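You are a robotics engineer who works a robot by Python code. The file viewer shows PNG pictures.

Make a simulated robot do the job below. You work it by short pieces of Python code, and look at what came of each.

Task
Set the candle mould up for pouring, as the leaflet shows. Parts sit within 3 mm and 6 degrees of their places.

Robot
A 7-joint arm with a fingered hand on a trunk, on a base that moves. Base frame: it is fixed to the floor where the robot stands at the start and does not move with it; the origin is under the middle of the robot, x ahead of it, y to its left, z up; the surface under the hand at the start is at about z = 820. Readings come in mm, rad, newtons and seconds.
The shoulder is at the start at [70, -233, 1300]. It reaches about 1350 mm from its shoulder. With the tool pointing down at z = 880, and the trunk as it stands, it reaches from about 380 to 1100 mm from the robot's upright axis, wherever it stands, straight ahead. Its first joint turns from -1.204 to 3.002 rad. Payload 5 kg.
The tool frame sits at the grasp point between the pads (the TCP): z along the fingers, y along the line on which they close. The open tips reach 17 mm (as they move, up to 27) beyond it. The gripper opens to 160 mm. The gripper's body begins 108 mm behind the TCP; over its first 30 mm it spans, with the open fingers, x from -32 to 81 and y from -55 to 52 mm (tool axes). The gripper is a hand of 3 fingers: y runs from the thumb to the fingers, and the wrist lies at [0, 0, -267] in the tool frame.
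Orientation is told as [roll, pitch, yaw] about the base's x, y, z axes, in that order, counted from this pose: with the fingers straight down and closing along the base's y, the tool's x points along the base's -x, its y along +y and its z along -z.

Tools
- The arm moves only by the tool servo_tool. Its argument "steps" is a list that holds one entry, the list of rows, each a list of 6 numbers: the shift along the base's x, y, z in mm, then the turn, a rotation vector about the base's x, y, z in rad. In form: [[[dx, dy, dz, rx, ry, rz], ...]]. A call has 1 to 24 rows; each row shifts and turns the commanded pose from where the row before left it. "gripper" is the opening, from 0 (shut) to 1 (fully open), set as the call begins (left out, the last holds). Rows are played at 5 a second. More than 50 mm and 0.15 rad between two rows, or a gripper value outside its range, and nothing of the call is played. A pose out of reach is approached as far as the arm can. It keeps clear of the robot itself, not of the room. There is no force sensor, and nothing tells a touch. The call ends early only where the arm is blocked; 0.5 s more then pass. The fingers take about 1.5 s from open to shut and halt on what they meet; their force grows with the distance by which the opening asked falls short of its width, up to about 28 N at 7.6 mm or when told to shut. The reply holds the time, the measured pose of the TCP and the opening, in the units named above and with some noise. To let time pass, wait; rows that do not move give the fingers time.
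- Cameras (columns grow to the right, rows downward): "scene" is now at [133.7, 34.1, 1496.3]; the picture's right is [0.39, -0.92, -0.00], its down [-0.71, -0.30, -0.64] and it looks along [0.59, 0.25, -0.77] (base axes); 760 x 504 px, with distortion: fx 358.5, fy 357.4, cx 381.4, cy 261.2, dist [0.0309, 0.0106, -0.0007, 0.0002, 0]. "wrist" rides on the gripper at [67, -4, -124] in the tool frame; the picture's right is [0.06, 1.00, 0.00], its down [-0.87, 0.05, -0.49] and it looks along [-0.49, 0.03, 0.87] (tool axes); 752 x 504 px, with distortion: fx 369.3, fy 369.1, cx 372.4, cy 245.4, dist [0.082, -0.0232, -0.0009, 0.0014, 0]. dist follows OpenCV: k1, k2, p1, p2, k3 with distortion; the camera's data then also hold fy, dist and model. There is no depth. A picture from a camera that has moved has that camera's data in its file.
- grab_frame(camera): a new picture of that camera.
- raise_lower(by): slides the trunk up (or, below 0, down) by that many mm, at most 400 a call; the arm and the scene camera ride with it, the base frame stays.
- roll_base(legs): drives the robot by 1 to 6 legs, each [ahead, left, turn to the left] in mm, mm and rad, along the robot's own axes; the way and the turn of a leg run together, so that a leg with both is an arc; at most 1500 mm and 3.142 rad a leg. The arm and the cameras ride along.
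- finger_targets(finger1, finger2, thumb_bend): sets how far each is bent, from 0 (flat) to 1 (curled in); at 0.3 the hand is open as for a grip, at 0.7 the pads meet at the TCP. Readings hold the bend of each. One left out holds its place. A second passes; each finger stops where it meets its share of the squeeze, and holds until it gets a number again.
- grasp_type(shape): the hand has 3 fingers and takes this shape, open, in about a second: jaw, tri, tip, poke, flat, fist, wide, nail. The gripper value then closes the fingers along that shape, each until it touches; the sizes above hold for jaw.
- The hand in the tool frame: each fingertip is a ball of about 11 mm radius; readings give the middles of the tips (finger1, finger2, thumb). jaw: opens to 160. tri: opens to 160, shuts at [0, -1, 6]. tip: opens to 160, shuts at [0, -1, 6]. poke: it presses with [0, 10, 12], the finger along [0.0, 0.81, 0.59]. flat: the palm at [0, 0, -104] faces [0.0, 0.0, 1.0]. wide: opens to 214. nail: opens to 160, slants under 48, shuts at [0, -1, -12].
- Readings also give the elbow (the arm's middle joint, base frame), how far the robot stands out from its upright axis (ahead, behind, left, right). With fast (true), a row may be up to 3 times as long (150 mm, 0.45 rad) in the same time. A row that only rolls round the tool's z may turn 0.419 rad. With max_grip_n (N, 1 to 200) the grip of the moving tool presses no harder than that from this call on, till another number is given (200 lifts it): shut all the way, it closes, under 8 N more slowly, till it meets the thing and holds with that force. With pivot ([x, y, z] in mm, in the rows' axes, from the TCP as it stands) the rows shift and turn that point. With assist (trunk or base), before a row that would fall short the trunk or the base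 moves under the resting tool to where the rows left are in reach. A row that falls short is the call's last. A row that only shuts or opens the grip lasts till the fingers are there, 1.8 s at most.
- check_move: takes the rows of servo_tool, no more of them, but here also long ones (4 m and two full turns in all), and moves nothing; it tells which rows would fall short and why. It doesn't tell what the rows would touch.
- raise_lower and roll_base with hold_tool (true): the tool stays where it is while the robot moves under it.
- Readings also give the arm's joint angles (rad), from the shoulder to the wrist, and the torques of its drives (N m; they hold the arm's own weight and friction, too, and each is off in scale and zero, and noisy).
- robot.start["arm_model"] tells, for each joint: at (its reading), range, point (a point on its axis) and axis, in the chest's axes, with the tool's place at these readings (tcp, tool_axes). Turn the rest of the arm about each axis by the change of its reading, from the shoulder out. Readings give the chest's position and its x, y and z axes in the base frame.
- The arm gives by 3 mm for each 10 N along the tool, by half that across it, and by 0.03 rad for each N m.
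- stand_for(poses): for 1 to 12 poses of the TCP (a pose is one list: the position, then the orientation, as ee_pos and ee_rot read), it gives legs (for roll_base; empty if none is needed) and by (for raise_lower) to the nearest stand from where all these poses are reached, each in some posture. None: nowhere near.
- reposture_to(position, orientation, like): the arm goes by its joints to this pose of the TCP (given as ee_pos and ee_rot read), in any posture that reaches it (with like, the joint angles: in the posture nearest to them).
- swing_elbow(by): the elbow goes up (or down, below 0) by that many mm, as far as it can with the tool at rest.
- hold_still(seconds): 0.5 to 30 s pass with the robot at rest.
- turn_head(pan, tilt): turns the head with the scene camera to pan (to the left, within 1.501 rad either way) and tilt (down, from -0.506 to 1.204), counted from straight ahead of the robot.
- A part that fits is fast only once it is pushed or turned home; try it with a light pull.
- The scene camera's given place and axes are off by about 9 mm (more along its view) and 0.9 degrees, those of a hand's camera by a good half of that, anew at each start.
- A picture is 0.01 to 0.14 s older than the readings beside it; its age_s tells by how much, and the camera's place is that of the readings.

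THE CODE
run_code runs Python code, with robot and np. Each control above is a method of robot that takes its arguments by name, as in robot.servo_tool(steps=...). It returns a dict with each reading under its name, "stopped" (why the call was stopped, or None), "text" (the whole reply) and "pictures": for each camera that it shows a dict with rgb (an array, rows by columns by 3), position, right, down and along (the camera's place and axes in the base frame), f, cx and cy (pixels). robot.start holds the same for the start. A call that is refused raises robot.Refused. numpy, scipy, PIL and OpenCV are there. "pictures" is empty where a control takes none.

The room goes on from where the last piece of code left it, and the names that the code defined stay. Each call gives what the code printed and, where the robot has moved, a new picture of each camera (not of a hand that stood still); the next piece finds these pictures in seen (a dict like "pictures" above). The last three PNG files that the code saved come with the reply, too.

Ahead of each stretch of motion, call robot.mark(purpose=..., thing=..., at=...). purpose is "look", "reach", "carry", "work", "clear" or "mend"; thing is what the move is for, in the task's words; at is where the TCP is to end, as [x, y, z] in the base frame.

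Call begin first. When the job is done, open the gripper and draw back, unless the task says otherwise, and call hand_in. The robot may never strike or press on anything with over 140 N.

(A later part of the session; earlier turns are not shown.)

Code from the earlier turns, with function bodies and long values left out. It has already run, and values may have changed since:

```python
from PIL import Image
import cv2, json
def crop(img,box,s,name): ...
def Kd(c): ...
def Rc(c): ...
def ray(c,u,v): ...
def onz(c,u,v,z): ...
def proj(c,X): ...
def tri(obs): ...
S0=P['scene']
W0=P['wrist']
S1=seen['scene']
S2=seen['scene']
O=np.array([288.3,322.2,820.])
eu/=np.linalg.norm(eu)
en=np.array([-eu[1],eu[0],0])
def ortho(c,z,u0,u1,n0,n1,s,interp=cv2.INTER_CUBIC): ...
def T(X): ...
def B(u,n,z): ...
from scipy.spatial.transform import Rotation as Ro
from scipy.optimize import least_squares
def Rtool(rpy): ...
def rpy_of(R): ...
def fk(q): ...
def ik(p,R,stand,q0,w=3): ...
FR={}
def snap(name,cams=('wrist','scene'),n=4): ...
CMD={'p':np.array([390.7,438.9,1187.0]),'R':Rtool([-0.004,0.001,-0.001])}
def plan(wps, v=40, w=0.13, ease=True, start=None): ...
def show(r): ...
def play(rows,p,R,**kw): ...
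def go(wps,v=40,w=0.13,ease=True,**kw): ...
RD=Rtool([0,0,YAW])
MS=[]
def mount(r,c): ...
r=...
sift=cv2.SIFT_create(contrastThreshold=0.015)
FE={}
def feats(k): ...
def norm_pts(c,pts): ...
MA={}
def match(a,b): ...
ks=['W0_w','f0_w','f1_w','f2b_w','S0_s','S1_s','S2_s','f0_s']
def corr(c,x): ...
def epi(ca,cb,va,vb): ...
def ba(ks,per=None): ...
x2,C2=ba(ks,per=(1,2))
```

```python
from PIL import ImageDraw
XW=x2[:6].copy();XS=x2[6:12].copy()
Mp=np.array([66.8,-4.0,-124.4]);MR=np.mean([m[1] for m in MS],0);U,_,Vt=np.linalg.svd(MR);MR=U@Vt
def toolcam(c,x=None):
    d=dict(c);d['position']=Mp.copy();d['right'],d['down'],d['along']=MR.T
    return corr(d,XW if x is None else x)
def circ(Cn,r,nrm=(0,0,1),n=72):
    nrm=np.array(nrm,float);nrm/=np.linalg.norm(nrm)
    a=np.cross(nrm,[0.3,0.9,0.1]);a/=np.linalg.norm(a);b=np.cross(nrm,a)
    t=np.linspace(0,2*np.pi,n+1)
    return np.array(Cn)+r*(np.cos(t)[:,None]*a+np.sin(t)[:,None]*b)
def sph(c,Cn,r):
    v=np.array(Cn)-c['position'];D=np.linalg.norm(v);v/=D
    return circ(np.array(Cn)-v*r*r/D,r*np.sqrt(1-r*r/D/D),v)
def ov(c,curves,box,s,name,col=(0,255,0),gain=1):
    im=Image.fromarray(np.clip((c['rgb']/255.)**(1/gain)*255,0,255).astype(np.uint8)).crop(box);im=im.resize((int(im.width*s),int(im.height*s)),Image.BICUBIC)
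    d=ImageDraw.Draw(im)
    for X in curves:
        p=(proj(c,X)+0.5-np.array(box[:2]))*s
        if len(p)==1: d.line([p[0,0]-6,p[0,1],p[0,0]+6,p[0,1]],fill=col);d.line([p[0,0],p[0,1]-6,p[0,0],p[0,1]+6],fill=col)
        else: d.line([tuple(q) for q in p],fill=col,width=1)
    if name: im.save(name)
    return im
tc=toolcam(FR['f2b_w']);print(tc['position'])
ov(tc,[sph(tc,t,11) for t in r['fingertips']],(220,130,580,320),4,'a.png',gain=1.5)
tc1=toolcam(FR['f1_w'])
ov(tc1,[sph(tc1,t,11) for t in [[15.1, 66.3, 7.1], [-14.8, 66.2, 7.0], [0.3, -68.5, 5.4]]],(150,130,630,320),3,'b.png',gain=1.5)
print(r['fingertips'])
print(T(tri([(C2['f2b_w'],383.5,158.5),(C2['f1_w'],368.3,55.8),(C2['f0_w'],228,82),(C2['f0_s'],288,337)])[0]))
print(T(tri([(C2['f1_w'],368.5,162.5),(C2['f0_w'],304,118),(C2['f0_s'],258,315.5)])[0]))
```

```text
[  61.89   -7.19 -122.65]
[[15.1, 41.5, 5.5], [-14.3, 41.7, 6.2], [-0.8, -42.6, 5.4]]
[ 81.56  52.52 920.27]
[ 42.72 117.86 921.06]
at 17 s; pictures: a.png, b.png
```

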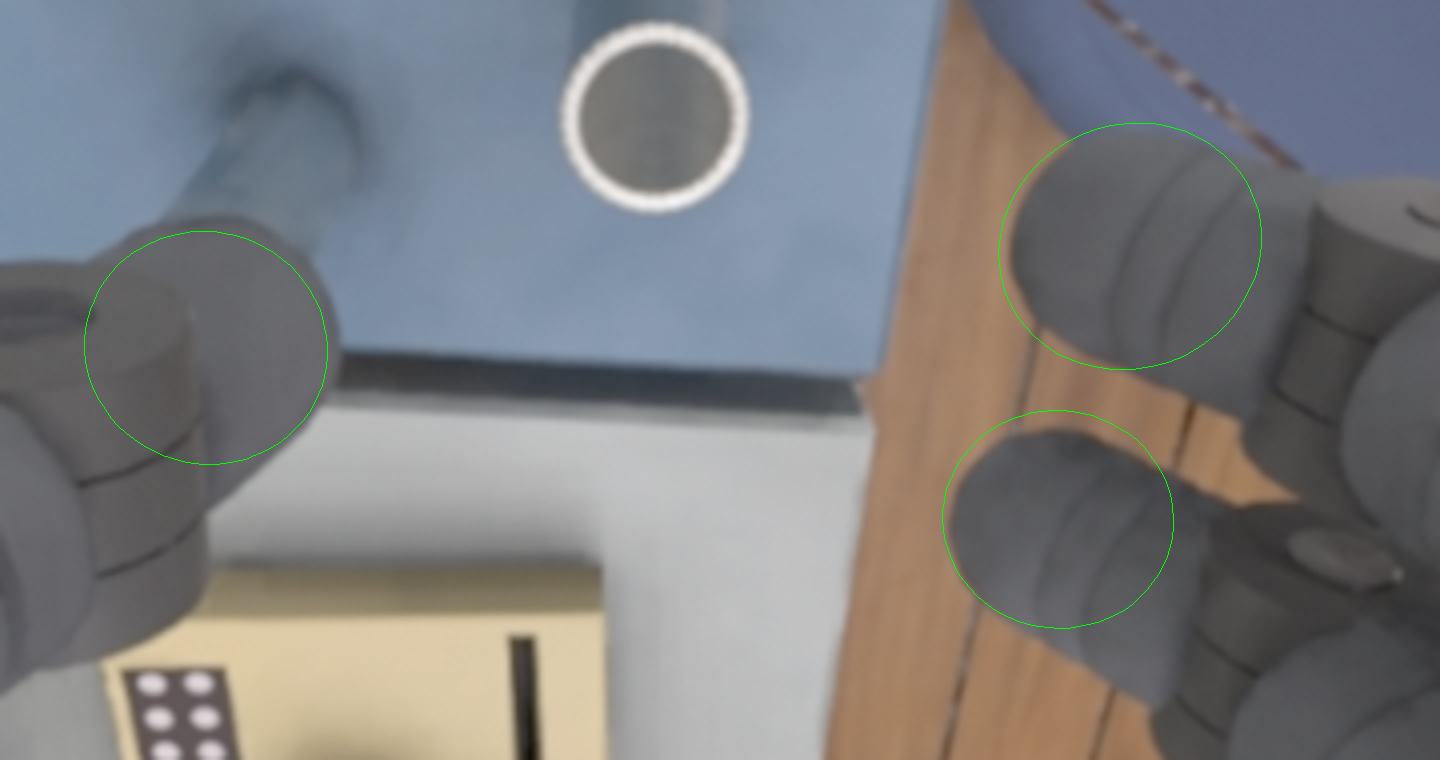

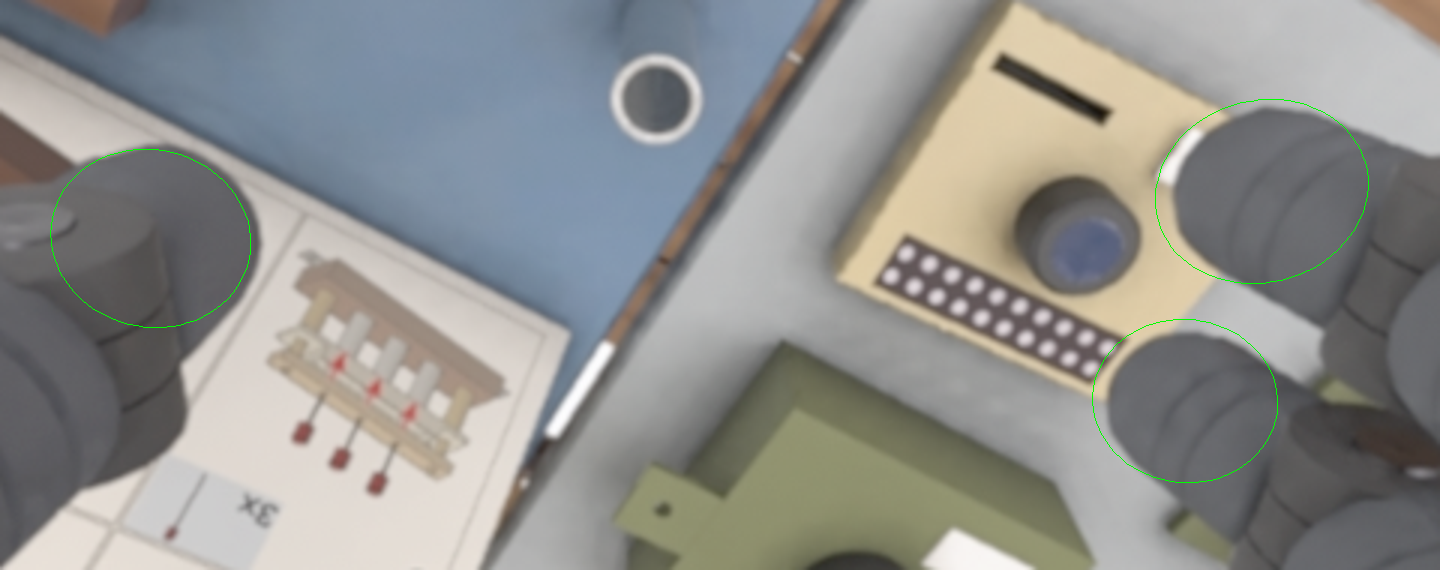

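```python
from scipy.ndimage import map_coordinates,gaussian_filter
def toolpose(c):
    R=Rc(c)@MR.T;return np.array(c['position'])-R@Mp,R
def cc(k): 
    c=FR[k];return corr(c,XW if c['cam']=='wrist' else XS)
def chan(c,wt=(0.3,0.5,0.2)): return c['rgb'].astype(float)@np.array(wt)
def edges(c,X,Nn,sign,rng_px=3,wt=(0.3,0.5,0.2),img=None):
    # X: 3D points, Nn: 3D outward direction; sign +1: brighter outward. returns pixel edge pts, normals, strength
    g=chan(c,wt) if img is None else img
    p=proj(c,X);tg=np.gradient(p,axis=0);n=np.c_[tg[:,1],-tg[:,0]];n/=np.linalg.norm(n,axis=1,keepdims=True)
    n*=np.sign(((proj(c,X+0.2*Nn)-p)*n).sum(1))[:,None]
    ts=np.arange(-rng_px,rng_px+0.01,0.1)
    q=p[:,None]+ts[None,:,None]*n[:,None]
    f=lambda q:map_coordinates(g,[q[...,1],q[...,0]],order=3,mode='nearest')
    dv=(f(q+0.6*n[:,None])-f(q-0.6*n[:,None]));dv=np.abs(dv) if sign==0 else dv*sign
    i=dv.argmax(1);st=dv.max(1);st[(i==0)|(i==len(ts)-1)]=0
    st[(p[:,0]<3)|(p[:,1]<3)|(p[:,0]>g.shape[1]-4)|(p[:,1]>g.shape[0]-4)]=0
    return p+ts[i][:,None]*n,n,st
def fitcirc(c,Cn,r,sign,rng_px=3,minst=4,fixr=False,wt=(0.3,0.5,0.2),arc=None,nrm=(0,0,1),it=3):
    Cn=np.array(Cn,float);nrm=np.array(nrm,float);nrm/=np.linalg.norm(nrm)
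    a=np.cross(nrm,[0.3,0.9,0.1]);a/=np.linalg.norm(a);b=np.cross(nrm,a)
    for k in range(it):
        X=circ(Cn,r,nrm);e,n,st=edges(c,X,(X-Cn)/r,sign,rng_px if k==0 else min(rng_px,2),wt)
        ok=st>minst
        if arc is not None: ok&=arc(X-Cn)
        v=norm_pts(c,e[ok])@Rc(c).T;Q=c['position']+v*(((Cn-c['position'])@nrm)/(v@nrm))[:,None]
        Q2=np.c_[(Q-Cn)@a,(Q-Cn)@b]
        s=least_squares(lambda x:np.linalg.norm(Q2-x[:2],axis=1)-(r if fixr else x[2]),[0,0,r],loss='cauchy',f_scale=0.25)
        Cn=Cn+s.x[0]*a+s.x[1]*b;r=r if fixr else s.x[2]
    return Cn,r,int(ok.sum()),float(np.median(np.abs(s.fun)))
def pc(n,f): print(n,T(f[0]),'r %.2f n %d res %.2f'%f[1:])
for k,px in [('f2b_w',(383.5,158.5)),('f1_w',(368.3,55.8)),('f1_w',(368.5,162.5))]:
    c=cc(k);X=onz(c,*px,920.5);pc(k,fitcirc(c,X,12,-1));pc('  inner',fitcirc(c,X,9.6,1))
print('tool',T(toolpose(FR['f2b_w'])[0]),rpy_of(toolpose(FR['f2b_w'])[1])*1000)
for n,obs in dict(h1=[('f1_w',107.5,57),('f0_s',363.5,276.5),('S2_s',94.3,427.7)],h2=[('f1_w',41,21),('f0_s',383.5,270),('S2_s',118,398.3),('f0_w',191,257)],tipL=[('f1_w',68,118),('f0_s',337.5,245),('S2_s',5,434.5)]).items():
    X,e=tri([(cc(k),u,v) for k,u,v in obs]);print(n,T(X),e)
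crop(FR['f0_s']['rgb'],(315,205,455,365),8,'a.png')
```

```text
f2b_w [ 80.67  52.18 920.5 ] r 12.02 n 73 res 0.06
  inner [ 80.63  52.17 920.5 ] r 9.96 n 73 res 0.05
f1_w [ 80.9   53.44 920.5 ] r 12.12 n 73 res 0.07
  inner [ 80.88  53.44 920.5 ] r 9.78 n 73 res 0.06
f1_w [ 42.38 119.25 920.5 ] r 12.29 n 73 res 0.01
  inner [ 42.39 119.24 920.5 ] r 9.56 n 73 res 0.00
tool [ 74.51  52.96 986.56] [   4.2    -2.07 2243.21]
h1 [270.7  174.08 852.89] [0.5, 1.7, 1.3]
h2 [321.24 176.05 850.66] [0.5, 2.0, 2.1, 1.0]
tipL [220.33 173.38 980.24] [0.8, 2.8, 2.1]
at 17 s; pictures: a.png
```

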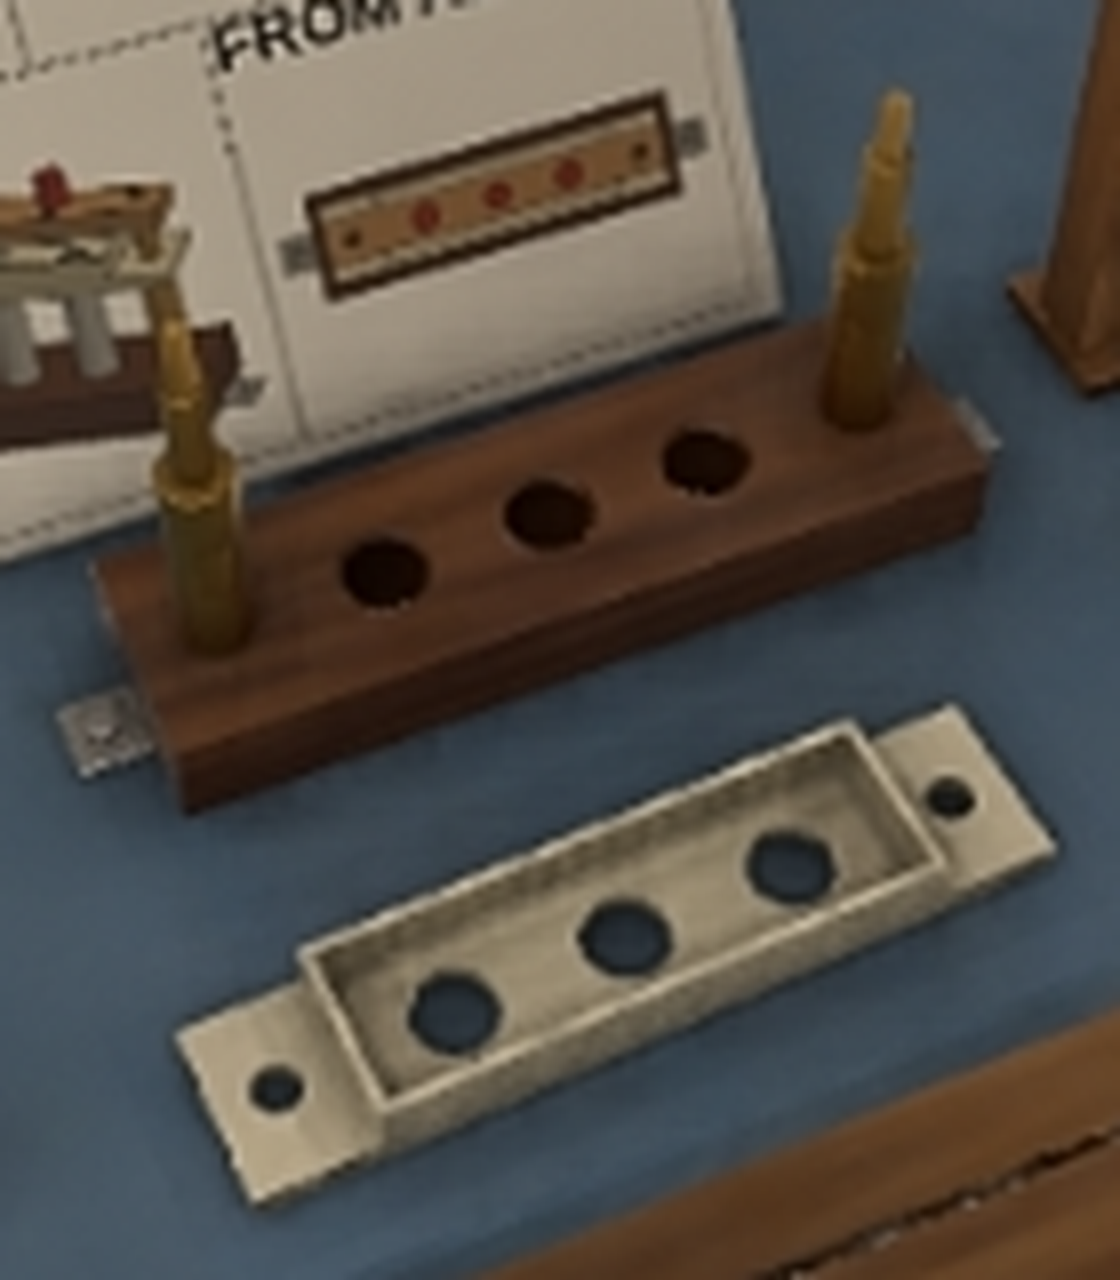

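```python
robot.mark(purpose="reach",thing="mould tube",at=B(81.5,56.7,906).tolist())
r=go([(B(81.5,56.7,945),RD),(B(81.5,56.7,906),RD)],v=25,gripper=0.32)
snap('f3')
c=cc('f3_w');tp,tR=toolpose(FR['f3_w']);print('tool',T(tp),rpy_of(tR)*1000)
f=fitcirc(c,B(80.7,52.2,920.5),12,-1,rng_px=6);pc('rim',f);print('in tool',tR.T@(f[0]-tp))
```

```text
t 18.2 stopped None T [ 81.78  55.06 906.1 ] rot [0.004, 0.0, 2.241] w 50.7 err [-1.1  -1.25  0.1 ]
  q [1.948, 0.202, -2.059, 2.306, -1.03, 0.017, 0.367] tq [38.71, 1.92, 14.33, -1.58, -0.12, -0.29, 0.07] tips [[14.9, 35.8, 6.2], [-14.9, 35.4, 6.0], [0.3, -36.5, 4.9]] chest [6.4, 0.3, 1298.8]
tool [ 81.83  54.18 906.08] [   5.29   -0.91 2244.01]
rim [ 80.36  52.3  920.5 ] r 12.11 n 73 res 0.13
in tool [ -1.47   1.97 -14.4 ]
at 18 s; pictures: scene, wrist
```

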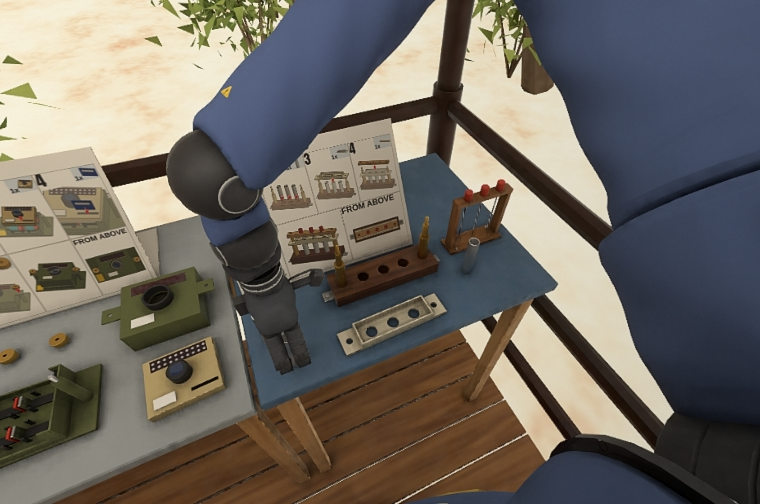

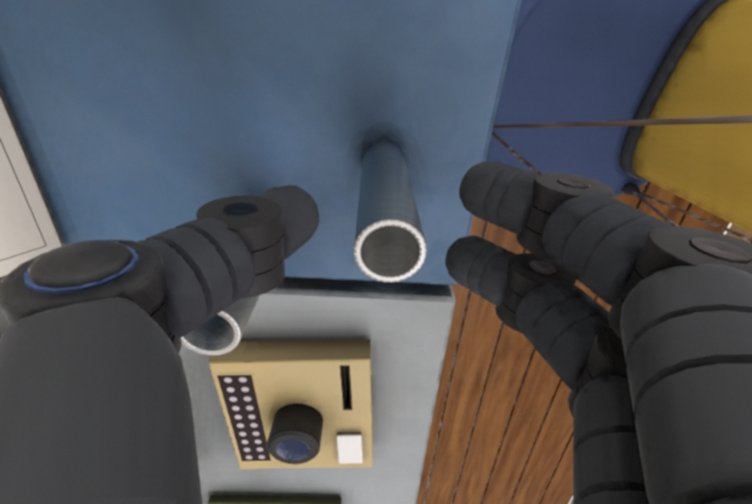

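```python
r=go([(B(80.7,57.5,906),RD)],gripper=0.0,max_grip_n=14)
snap('f4')
c=cc('f4_w');tp,tR=toolpose(FR['f4_w']);print('tool',T(tp),rpy_of(tR)*1000)
f=fitcirc(c,B(80.7,52.2,921.5),12,-1,rng_px=8);pc('rim',f);print('in tool',tR.T@(f[0]-tp))
crop(FR['f4_w']['rgb'],(280,110,500,330),5,'a.png')
```

```text
t 18.8 stopped None T [ 79.45  56.95 906.  ] rot [0.003, 0.0, 2.241] w 38.0 err [-1.22  0.63  0.  ]
  q [1.946, 0.202, -2.059, 2.304, -1.03, 0.017, 0.367] tq [38.98, 1.49, 15.96, -2.2, -0.14, -0.16, -0.01] tips [[15.9, 30.8, 5.7], [-14.8, 30.3, 6.3], [-0.2, -30.9, 5.5]] chest [6.2, 0.2, 1298.8]
tool [ 80.13  55.35 907.25] [   3.85   -1.68 2243.66]
rim [ 79.86  52.55 921.5 ] r 12.12 n 73 res 0.13
in tool [ -0.28   2.85 -14.24]
at 19 s; pictures: scene, wrist, a.png
```

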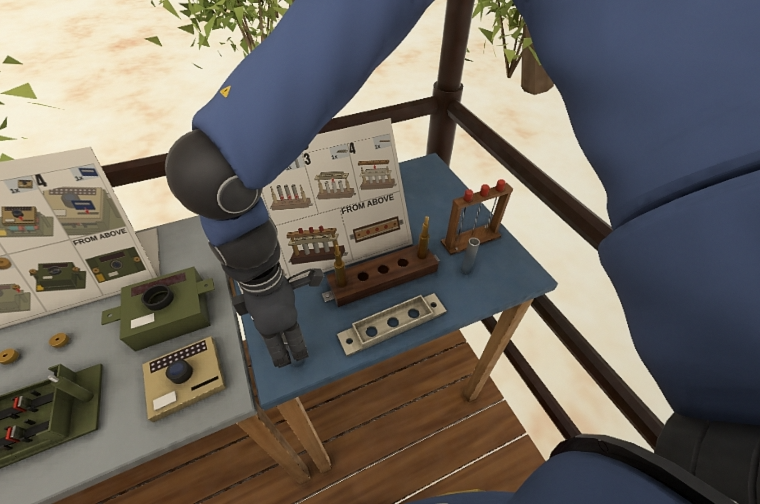

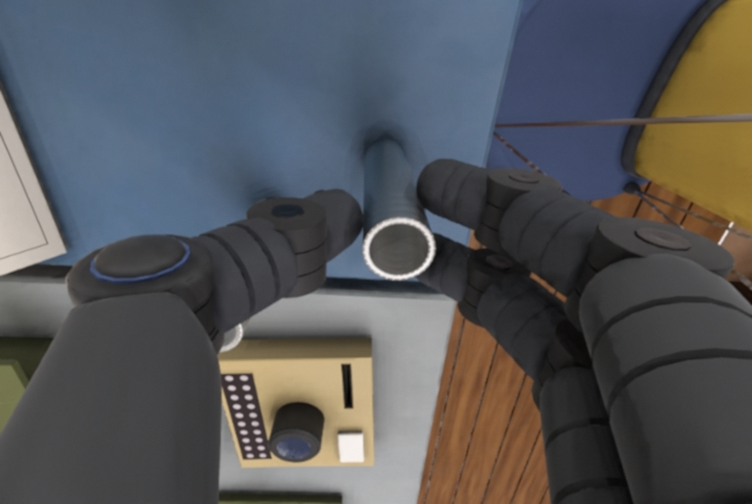

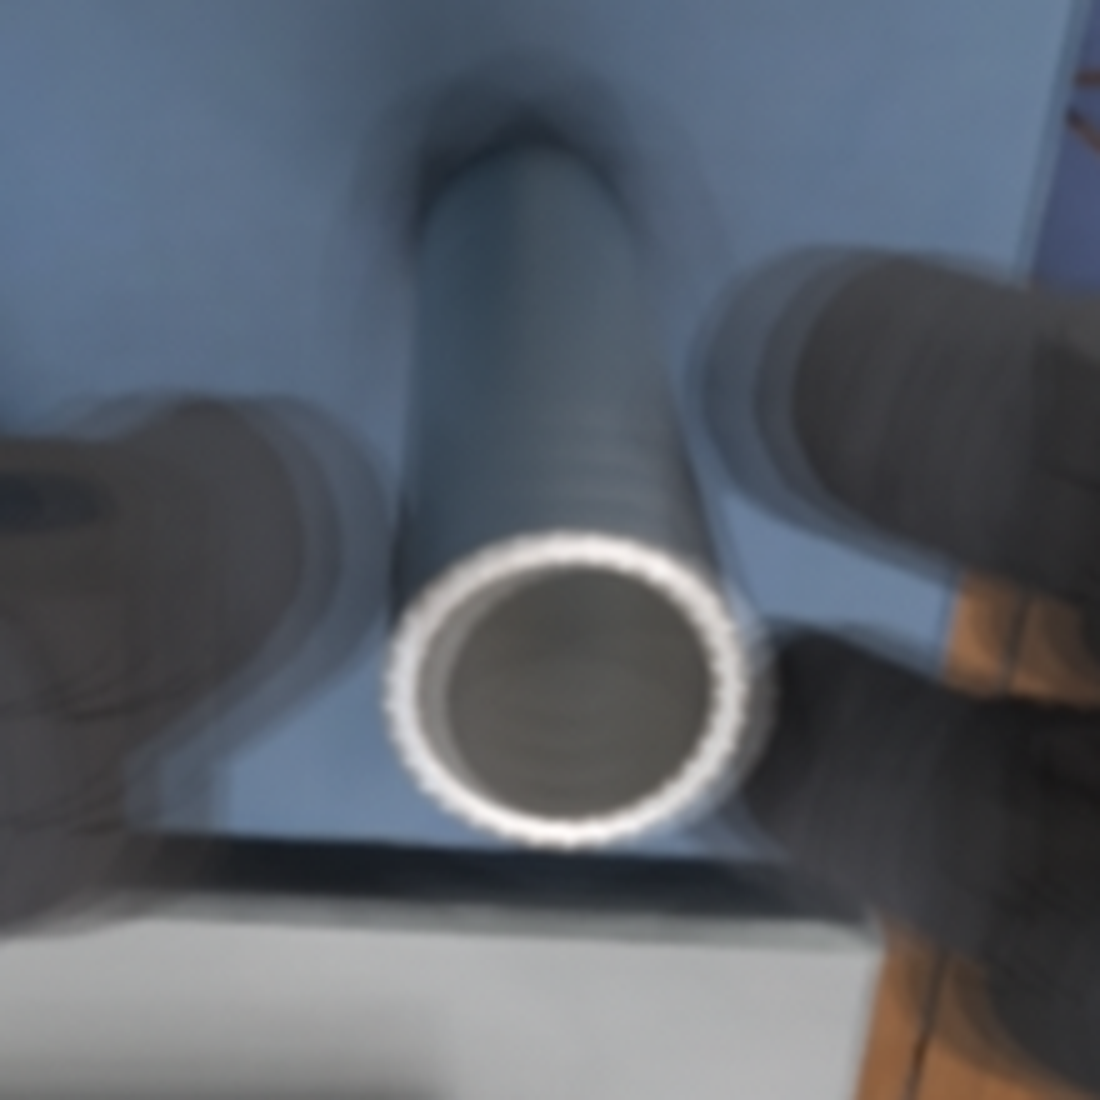

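```python
r=robot.hold_still(seconds=0.5);show(r)
snap('f5')
c=cc('f5_w');tp,tR=toolpose(FR['f5_w']);print('tool',T(tp),rpy_of(tR)*1000)
f=fitcirc(c,onz(c,399.5,248,921.5),12,-1,rng_px=4);pc('rim',f);print('in tool',tR.T@(f[0]-tp))
pc('inner',fitcirc(c,f[0],10,1,rng_px=2))
ov(c,[circ(B(80,52.4,821.5),12),circ(f[0],12)],(280,110,500,330),5,'a.png',gain=1.4)
```

```text
t 20.0 stopped None T [ 79.67  56.9  906.  ] rot [0.0, -0.002, 2.241] w 13.1 err [-1.12  0.43  0.  ]
  q [1.946, 0.202, -2.059, 2.304, -1.03, 0.017, 0.367] tq [39.31, 0.32, 14.67, -2.21, -0.33, -0.27, -0.05] tips [[15.2, 16.9, 6.2], [-15.0, 17.0, 5.6], [0.1, -18.4, 4.9]] chest [6.2, 0.1, 1298.8]
tool [ 80.2   55.35 907.13] [   3.92   -1.71 2243.62]
rim [ 78.66  50.16 921.5 ] r 12.11 n 73 res 0.10
in tool [ -1.53   5.25 -14.35]
inner [ 78.66  50.21 921.5 ] r 10.13 n 73 res 0.06
at 20 s; pictures: scene, wrist, a.png
```

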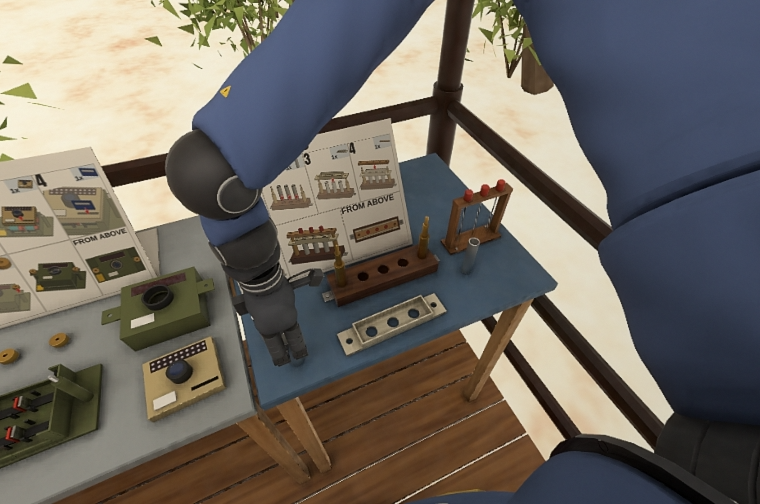

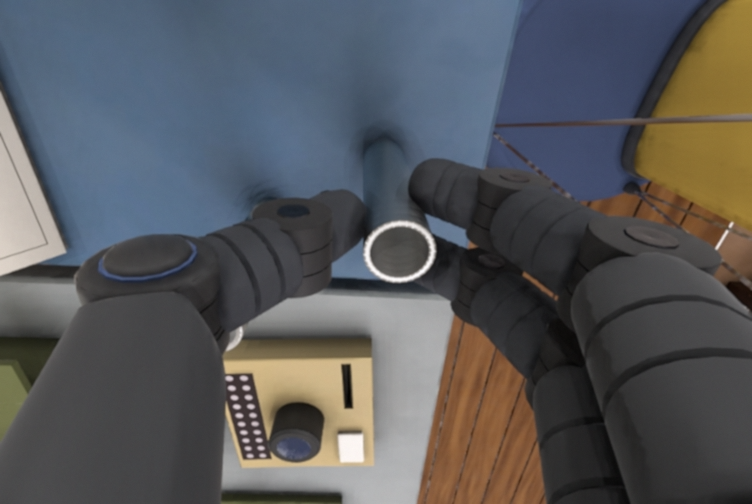

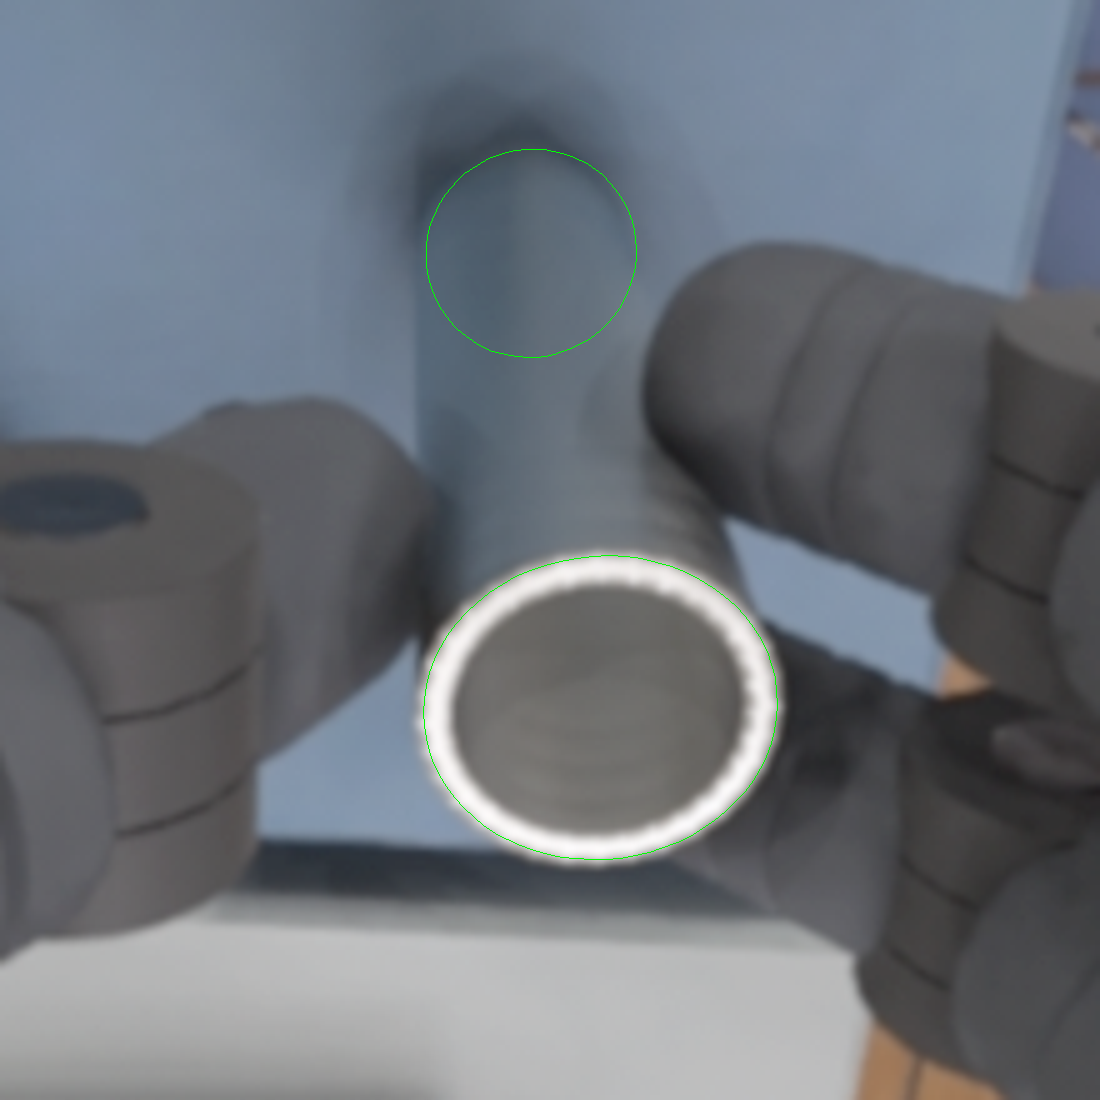

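```python
from scipy.interpolate import splprep,splev
def smooth(pts,R,n=40,Rs=None):
    # rounded path through control points (B-spline, ends clamped); pts in table coordinates
    from scipy.interpolate import BSpline
    Cp=np.array([CMD['p']]+[B(*p) for p in pts]);k=min(2,len(Cp)-1)
    t=np.r_[[0]*k,np.linspace(0,1,len(Cp)-k+1),[1]*k]
    Q=BSpline(t,Cp,k)(np.linspace(0,1,n+1))
    s=np.r_[0,np.cumsum(np.linalg.norm(np.diff(Q,axis=0),axis=1))];s/=s[-1]
    rv=Ro.from_matrix(R@CMD['R'].T).as_rotvec()
    return [(Q[i],Ro.from_rotvec(rv*s[i]).as_matrix()@CMD['R']) for i in range(1,n+1)]
robot.mark(purpose="carry",thing="mould tube",at=B(271,179,912).tolist())
r=go(smooth([(80.7,57.5,965),(200,60,978),(271,90,978),(271,179,976)],RD),v=35)
r=robot.hold_still(seconds=0.5);show(r)
snap('f6')
c=cc('f6_w');tp,tR=toolpose(FR['f6_w']);print('tool',T(tp),rpy_of(tR)*1000)
tc=toolcam(FR['f6_w'])
f=fitcirc(tc,[-1,5.2,-15.2],12,-1,rng_px=4);print(f)
crop(FR['f6_w']['rgb'],(280,0,500,300),4,'a.png')
```

```text
t 22.5 stopped None T [271.61 176.26 977.2 ] rot [0.006, -0.002, 2.242] w 14.7 err [-1.75 -2.2   1.2 ]
  q [2.098, 0.581, -2.169, 2.183, -1.093, 0.197, -0.133] tq [38.18, -6.89, 15.29, -4.3, 0.04, 0.04, -0.13] tips [[14.5, 16.4, 6.4], [-15.0, 17.0, 5.6], [-0.1, -16.7, 4.2]] chest [7.2, -0.3, 1298.7]
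t 23.0 stopped None T [271.44 177.17 977.6 ] rot [0.003, 0.001, 2.243] w 14.7 err [-1.15 -1.5   1.6 ]
  q [2.098, 0.579, -2.169, 2.183, -1.093, 0.194, -0.131] tq [39.24, -6.09, 17.46, -3.43, -0.05, -0.33, 0.0] tips [[14.5, 16.4, 6.4], [-15.0, 17.0, 5.6], [-0.1, -16.7, 4.2]] chest [7.1, -0.2, 1298.7]
tool [270.85 177.7  977.06] [   3.76   -2.17 2243.01]
(array([ -1.58,   5.94, -15.2 ]), np.float64(12.107428282517192), 73, 0.12173079790176544)
at 23 s; pictures: scene, wrist, a.png
```

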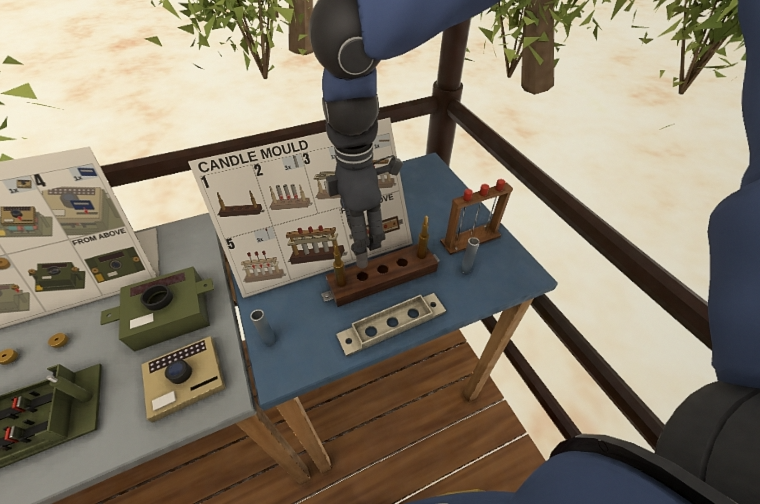

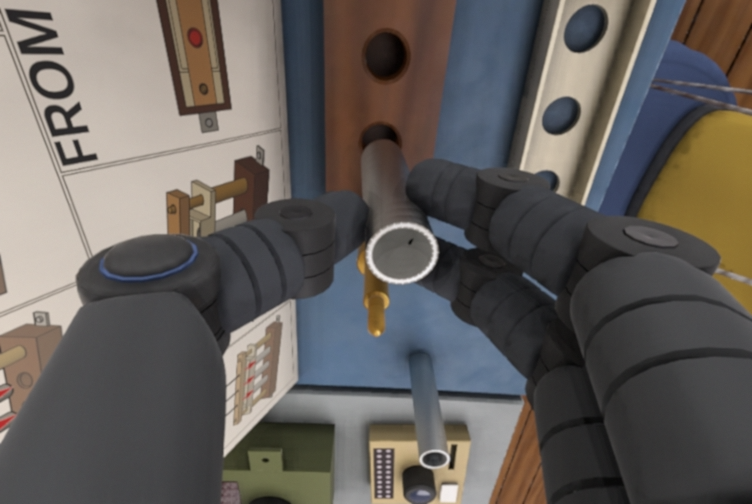

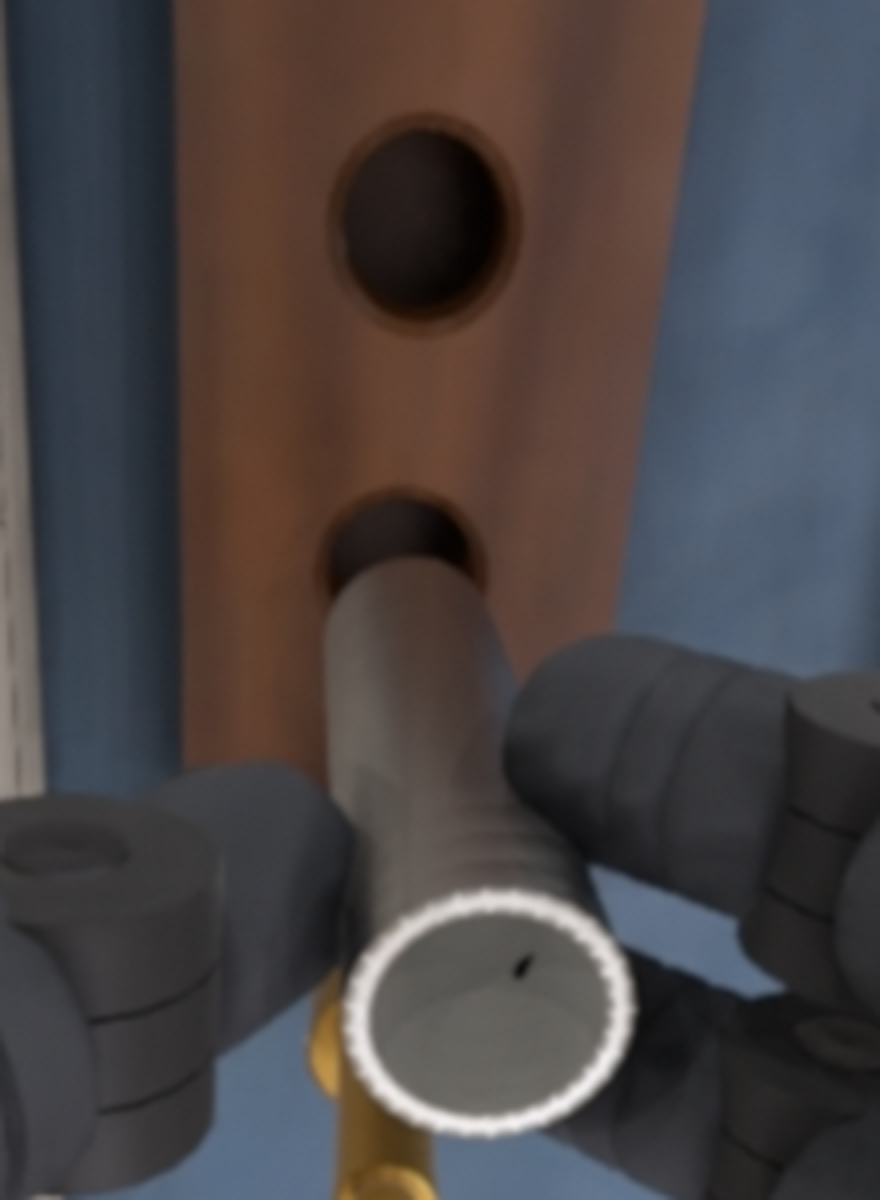

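```python
c=cc('f6_w')
for nm,u in (('h2',321),('h1',271)):
    arc=(lambda d:d@eu>-3) if nm=='h1' else None
    f=fitcirc(c,B(u,175,850),14.5,1,rng_px=3,minst=2,wt=(1,0,0),arc=arc);pc(nm+' outer',f)
    f=fitcirc(c,B(u,175,848),12.5,1,rng_px=3,minst=2,wt=(1,0,0),arc=arc);pc(nm+' inner',f)
def tube_bottom(k,top,guess,zb=84.5,sv='a.png'):
    tc=toolcam(FR[k]);g=FR[k]['rgb'].astype(float)
    bot=np.array([guess[0],guess[1],zb])
    for it in range(4):
        ax=bot-top;ax/=np.linalg.norm(ax)
        X=circ(bot,12,ax,n=120);d=(X-bot)/12
        vis=np.einsum('ij,ij->i',d,tc['position']-X)>0
        es=[edges(tc,X,d,0,4 if it==0 else 2,img=im) for im in (g[...,2],)]
        e,n,st=es[0];ok=vis&(st>3)
        v=norm_pts(tc,e[ok])@Rc(tc).T;Q=tc['position']+v*(((bot-tc['position'])@ax)/(v@ax))[:,None]
        s=least_squares(lambda x:np.linalg.norm(Q-bot-[x[0],x[1],0],axis=1)-12,[0,0],loss='cauchy',f_scale=0.2)
        bot=bot+[s.x[0],s.x[1],0]
    print('bottom',bot,ok.sum(),np.median(np.abs(s.fun)))
    ov(tc,[circ(bot,12,ax),circ(top,12,ax)],(330,100,460,290),6,sv,gain=1.5)
    return bot
top=np.array([-1.2,5.85,-15.8])
bot=tube_bottom('f6_w',top,(0,2))
print('bottom world',T(tp+tR@bot),'top',T(tp+tR@top))
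cs=cc('f6_s')
ov(cs,[circ(tp+tR@bot,12),circ(tp+tR@top,12)]+[circ(B(u,175,850),12.5) for u in (271,321,371)],(325,215,445,300),10,'b.png',gain=1.5);
```

```text
h2 outer [320.55 176.58 850.  ] r 13.36 n 67 res 0.22
h2 inner [320.69 176.63 848.  ] r 13.38 n 66 res 0.25
h1 outer [270.47 178.87 850.  ] r 12.80 n 34 res 0.18
h1 inner [269.31 176.49 848.  ] r 13.55 n 32 res 0.16
bottom [ 0.53  0.37 84.5 ] 51 0.1065005893011115
bottom world [271.19 177.01 892.56] top [269.64 171.91 992.89]
at 23 s; pictures: a.png, b.png
```

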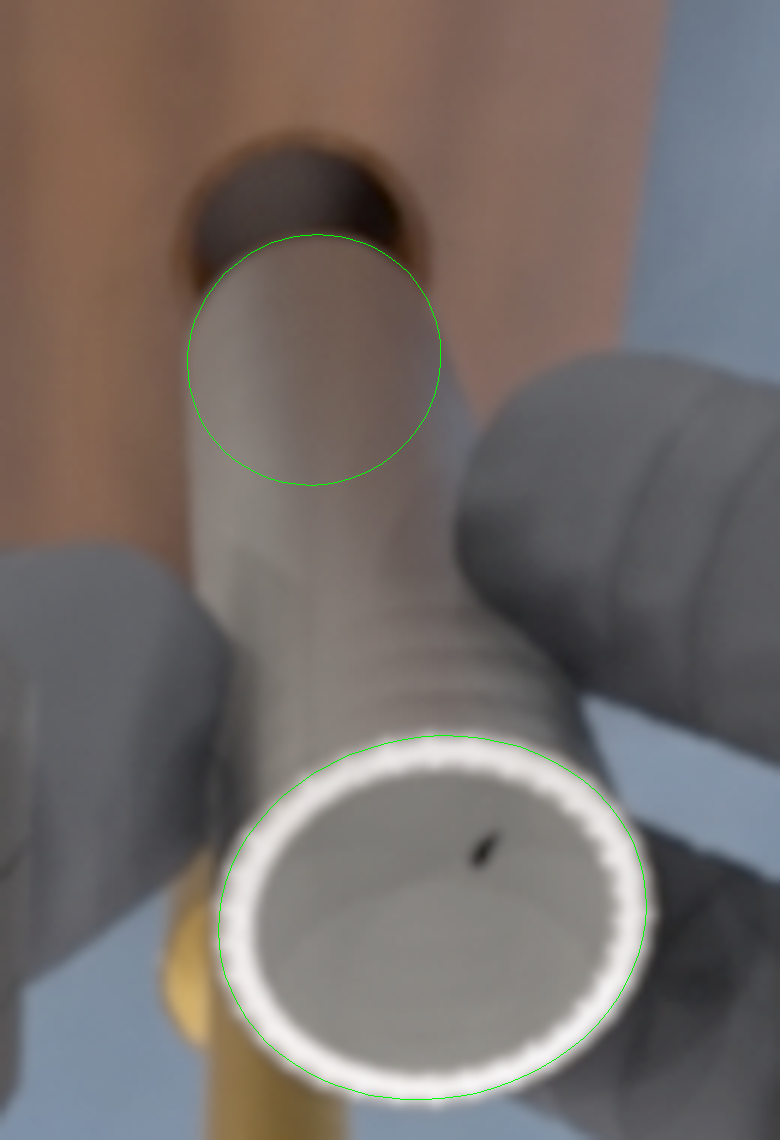

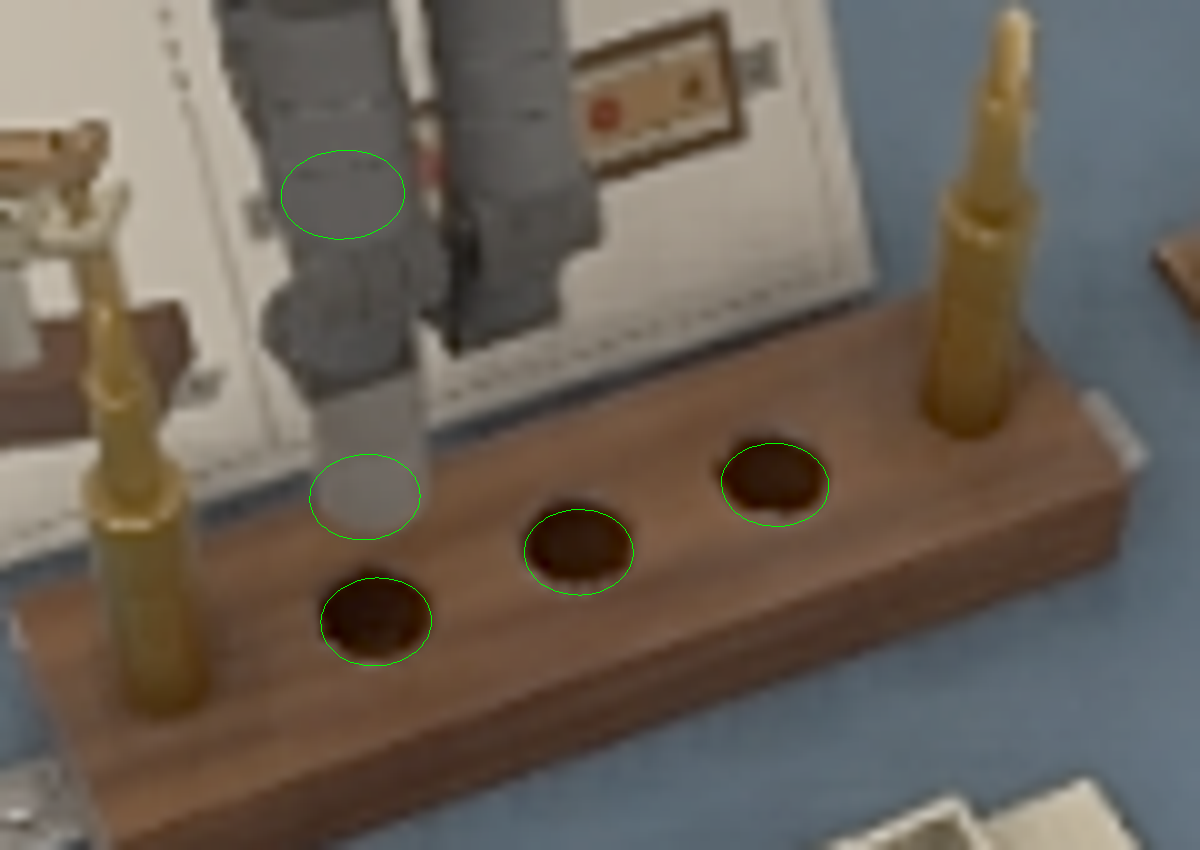

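```python
def orth(c,z,u0,u1,n0,n1,s,gain=1.5,grid=10,curves=()):
    a=ortho(c,z,u0,u1,n0,n1,s)
    im=Image.fromarray(np.clip((a/255.)**(1/gain)*255,0,255).astype(np.uint8));d=ImageDraw.Draw(im)
    for u in np.arange(np.ceil(u0/grid)*grid,u1,grid):
        d.line([(u-u0)*s,0,(u-u0)*s,8],fill=(255,255,0));d.text(((u-u0)*s+2,8),'%d'%u,fill=(255,255,0))
    for n in np.arange(np.ceil(n0/grid)*grid,n1,grid):
        d.line([0,(n1-n)*s,8,(n1-n)*s],fill=(255,255,0));d.text((10,(n1-n)*s-5),'%d'%n,fill=(255,255,0))
    for X in curves:
        X=np.atleast_2d(X);X=c['position']+(X-c['position'])*((z-c['position'][2])/(X[:,2]-c['position'][2]))[:,None]
        p=np.c_[((X-O)@eu-u0)*s,(n1-(X-O)@en)*s]
        if len(p)==1: d.line([p[0,0]-6,p[0,1],p[0,0]+6,p[0,1]],fill=(0,255,0));d.line([p[0,0],p[0,1]-6,p[0,0],p[0,1]+6],fill=(0,255,0))
        else: d.line([tuple(q) for q in p],fill=(0,255,0))
    return im
def stack(ims,name,vert=True):
    W=max(i.width for i in ims) if vert else sum(i.width for i in ims);H=sum(i.height for i in ims) if vert else max(i.height for i in ims)
    o=Image.new('RGB',(W,H));k=0
    for i in ims:
        o.paste(i,(0,k) if vert else (k,0));k+=i.height if vert else i.width
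    o.save(name)
cv=[circ(B(u,176.5,850),15.2) for u in (270.6,320.6)]
stack([orth(cc('f6_w'),850,240,350,135,215,8,curves=cv),orth(cc('f1_w'),850,240,350,135,215,8,curves=cv)],'a.png')
```

```text
at 23 s; pictures: a.png
```

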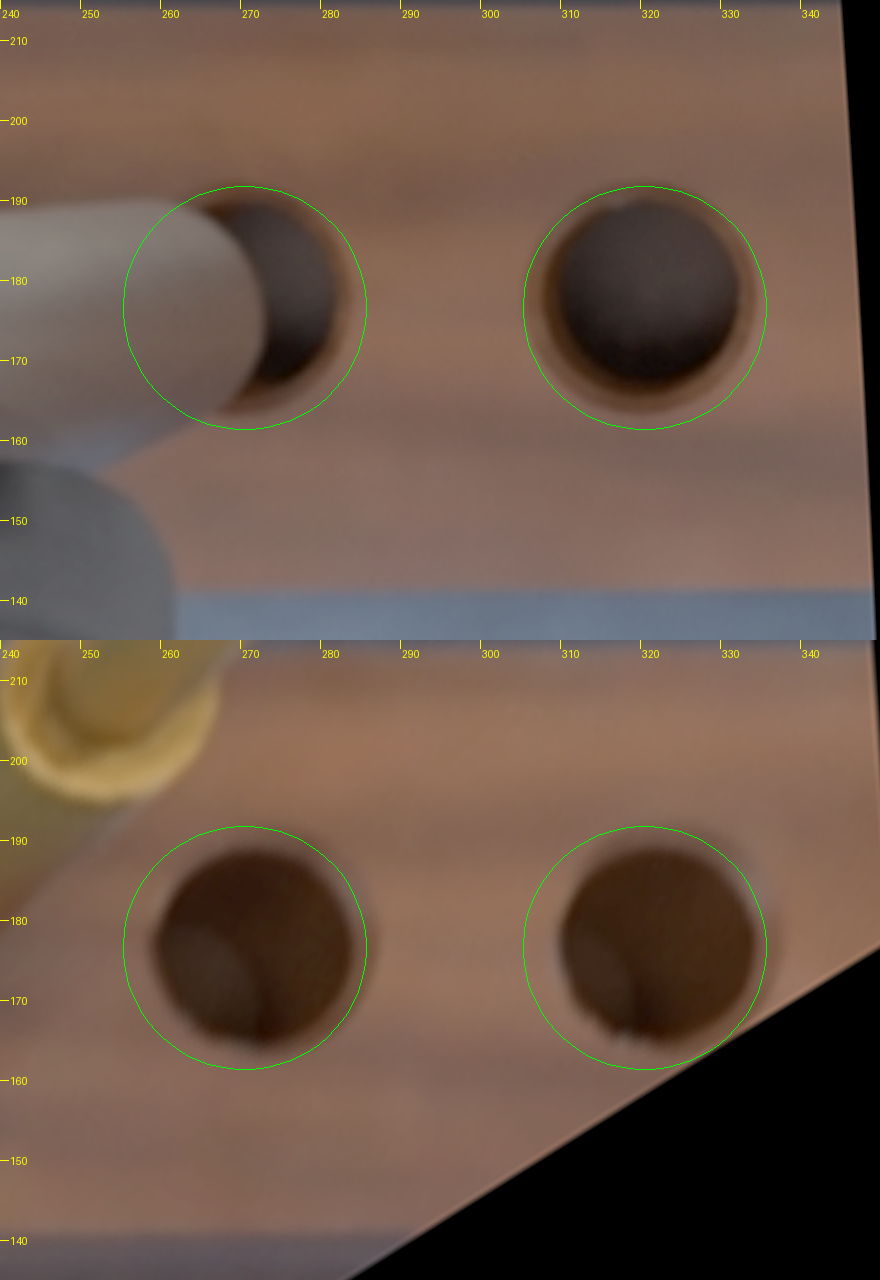

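```python
def rot_between(a,b):
    a=a/np.linalg.norm(a);b=np.array(b,float)/np.linalg.norm(b);v=np.cross(a,b);s=np.linalg.norm(v)
    return np.eye(3) if s<1e-9 else Ro.from_rotvec(v/s*np.arctan2(s,a@b)).as_matrix()
def aim(k,pt,target,dR=np.eye(3)):
    # commanded pose that brings the tool-frame point pt to target, after turning by dR (base axes)
    tp,tR=toolpose(FR[k]);Rn=dR@tR;pn=np.array(target)-Rn@pt
    return CMD['p']+(pn-tp),dR@CMD['R']
dR=rot_between(tR@(bot-top),[0,0,-1])
p,R=aim('f6_w',bot,B(271.05,178,858),dR)
r=go([(p,R)],v=14)
r=robot.hold_still(seconds=0.5)
def tube_state(k,top,bot,hole=None):
    c=cc(k);tp,tR=toolpose(FR[k]);tc=toolcam(FR[k])
    f=fitcirc(tc,top,12,-1,rng_px=5,nrm=bot-top);f2=fitcirc(tc,f[0],10,1,rng_px=2,nrm=bot-top)
    sc=11.05/((f[1]+f2[1])/2);top=tc['position']+(f[0]-tc['position'])*sc
    print('tool',T(tp),rpy_of(tR)*1000,'top',top,'r',f[1],f2[1])
    bot=tube_bottom(k,top,bot,zb=top[2]+100)
    print('bottom world',T(tp+tR@bot),'top',T(tp+tR@top))
    return top,bot
snap('f7');top,bot=tube_state('f7_w',top,bot)
stack([orth(cc('f7_w'),853,240,350,135,215,8,curves=[circ(B(u,178,853),15.2) for u in (271,321)])],'b.png')
```

```text
t 24.2 stopped None T [270.89 183.65 941.  ] rot [0.047, -0.018, 2.25] w 14.7 err [-1.29  0.59 -0.29]
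  q [2.037, 0.572, -2.192, 2.133, -1.065, 0.195, -0.182] tq [40.61, -6.24, 16.04, -4.34, -0.04, -0.15, 0.14] tips [[14.5, 16.4, 6.4], [-15.0, 17.0, 5.6], [-0.1, -16.7, 4.2]] chest [7.3, 0.1, 1299.9]
tool [270.95 182.75 942.56] [  51.06  -20.5  2249.16] top [ -0.34   5.72 -17.41] r 12.210377064210864 10.228441858668564
bottom [ 0.97  0.35 82.59] 45 0.060800647865232094
bottom world [270.23 178.19 860.09] top [270.97 177.93 960.24]
at 25 s; pictures: scene, wrist, a.png, b.png
```

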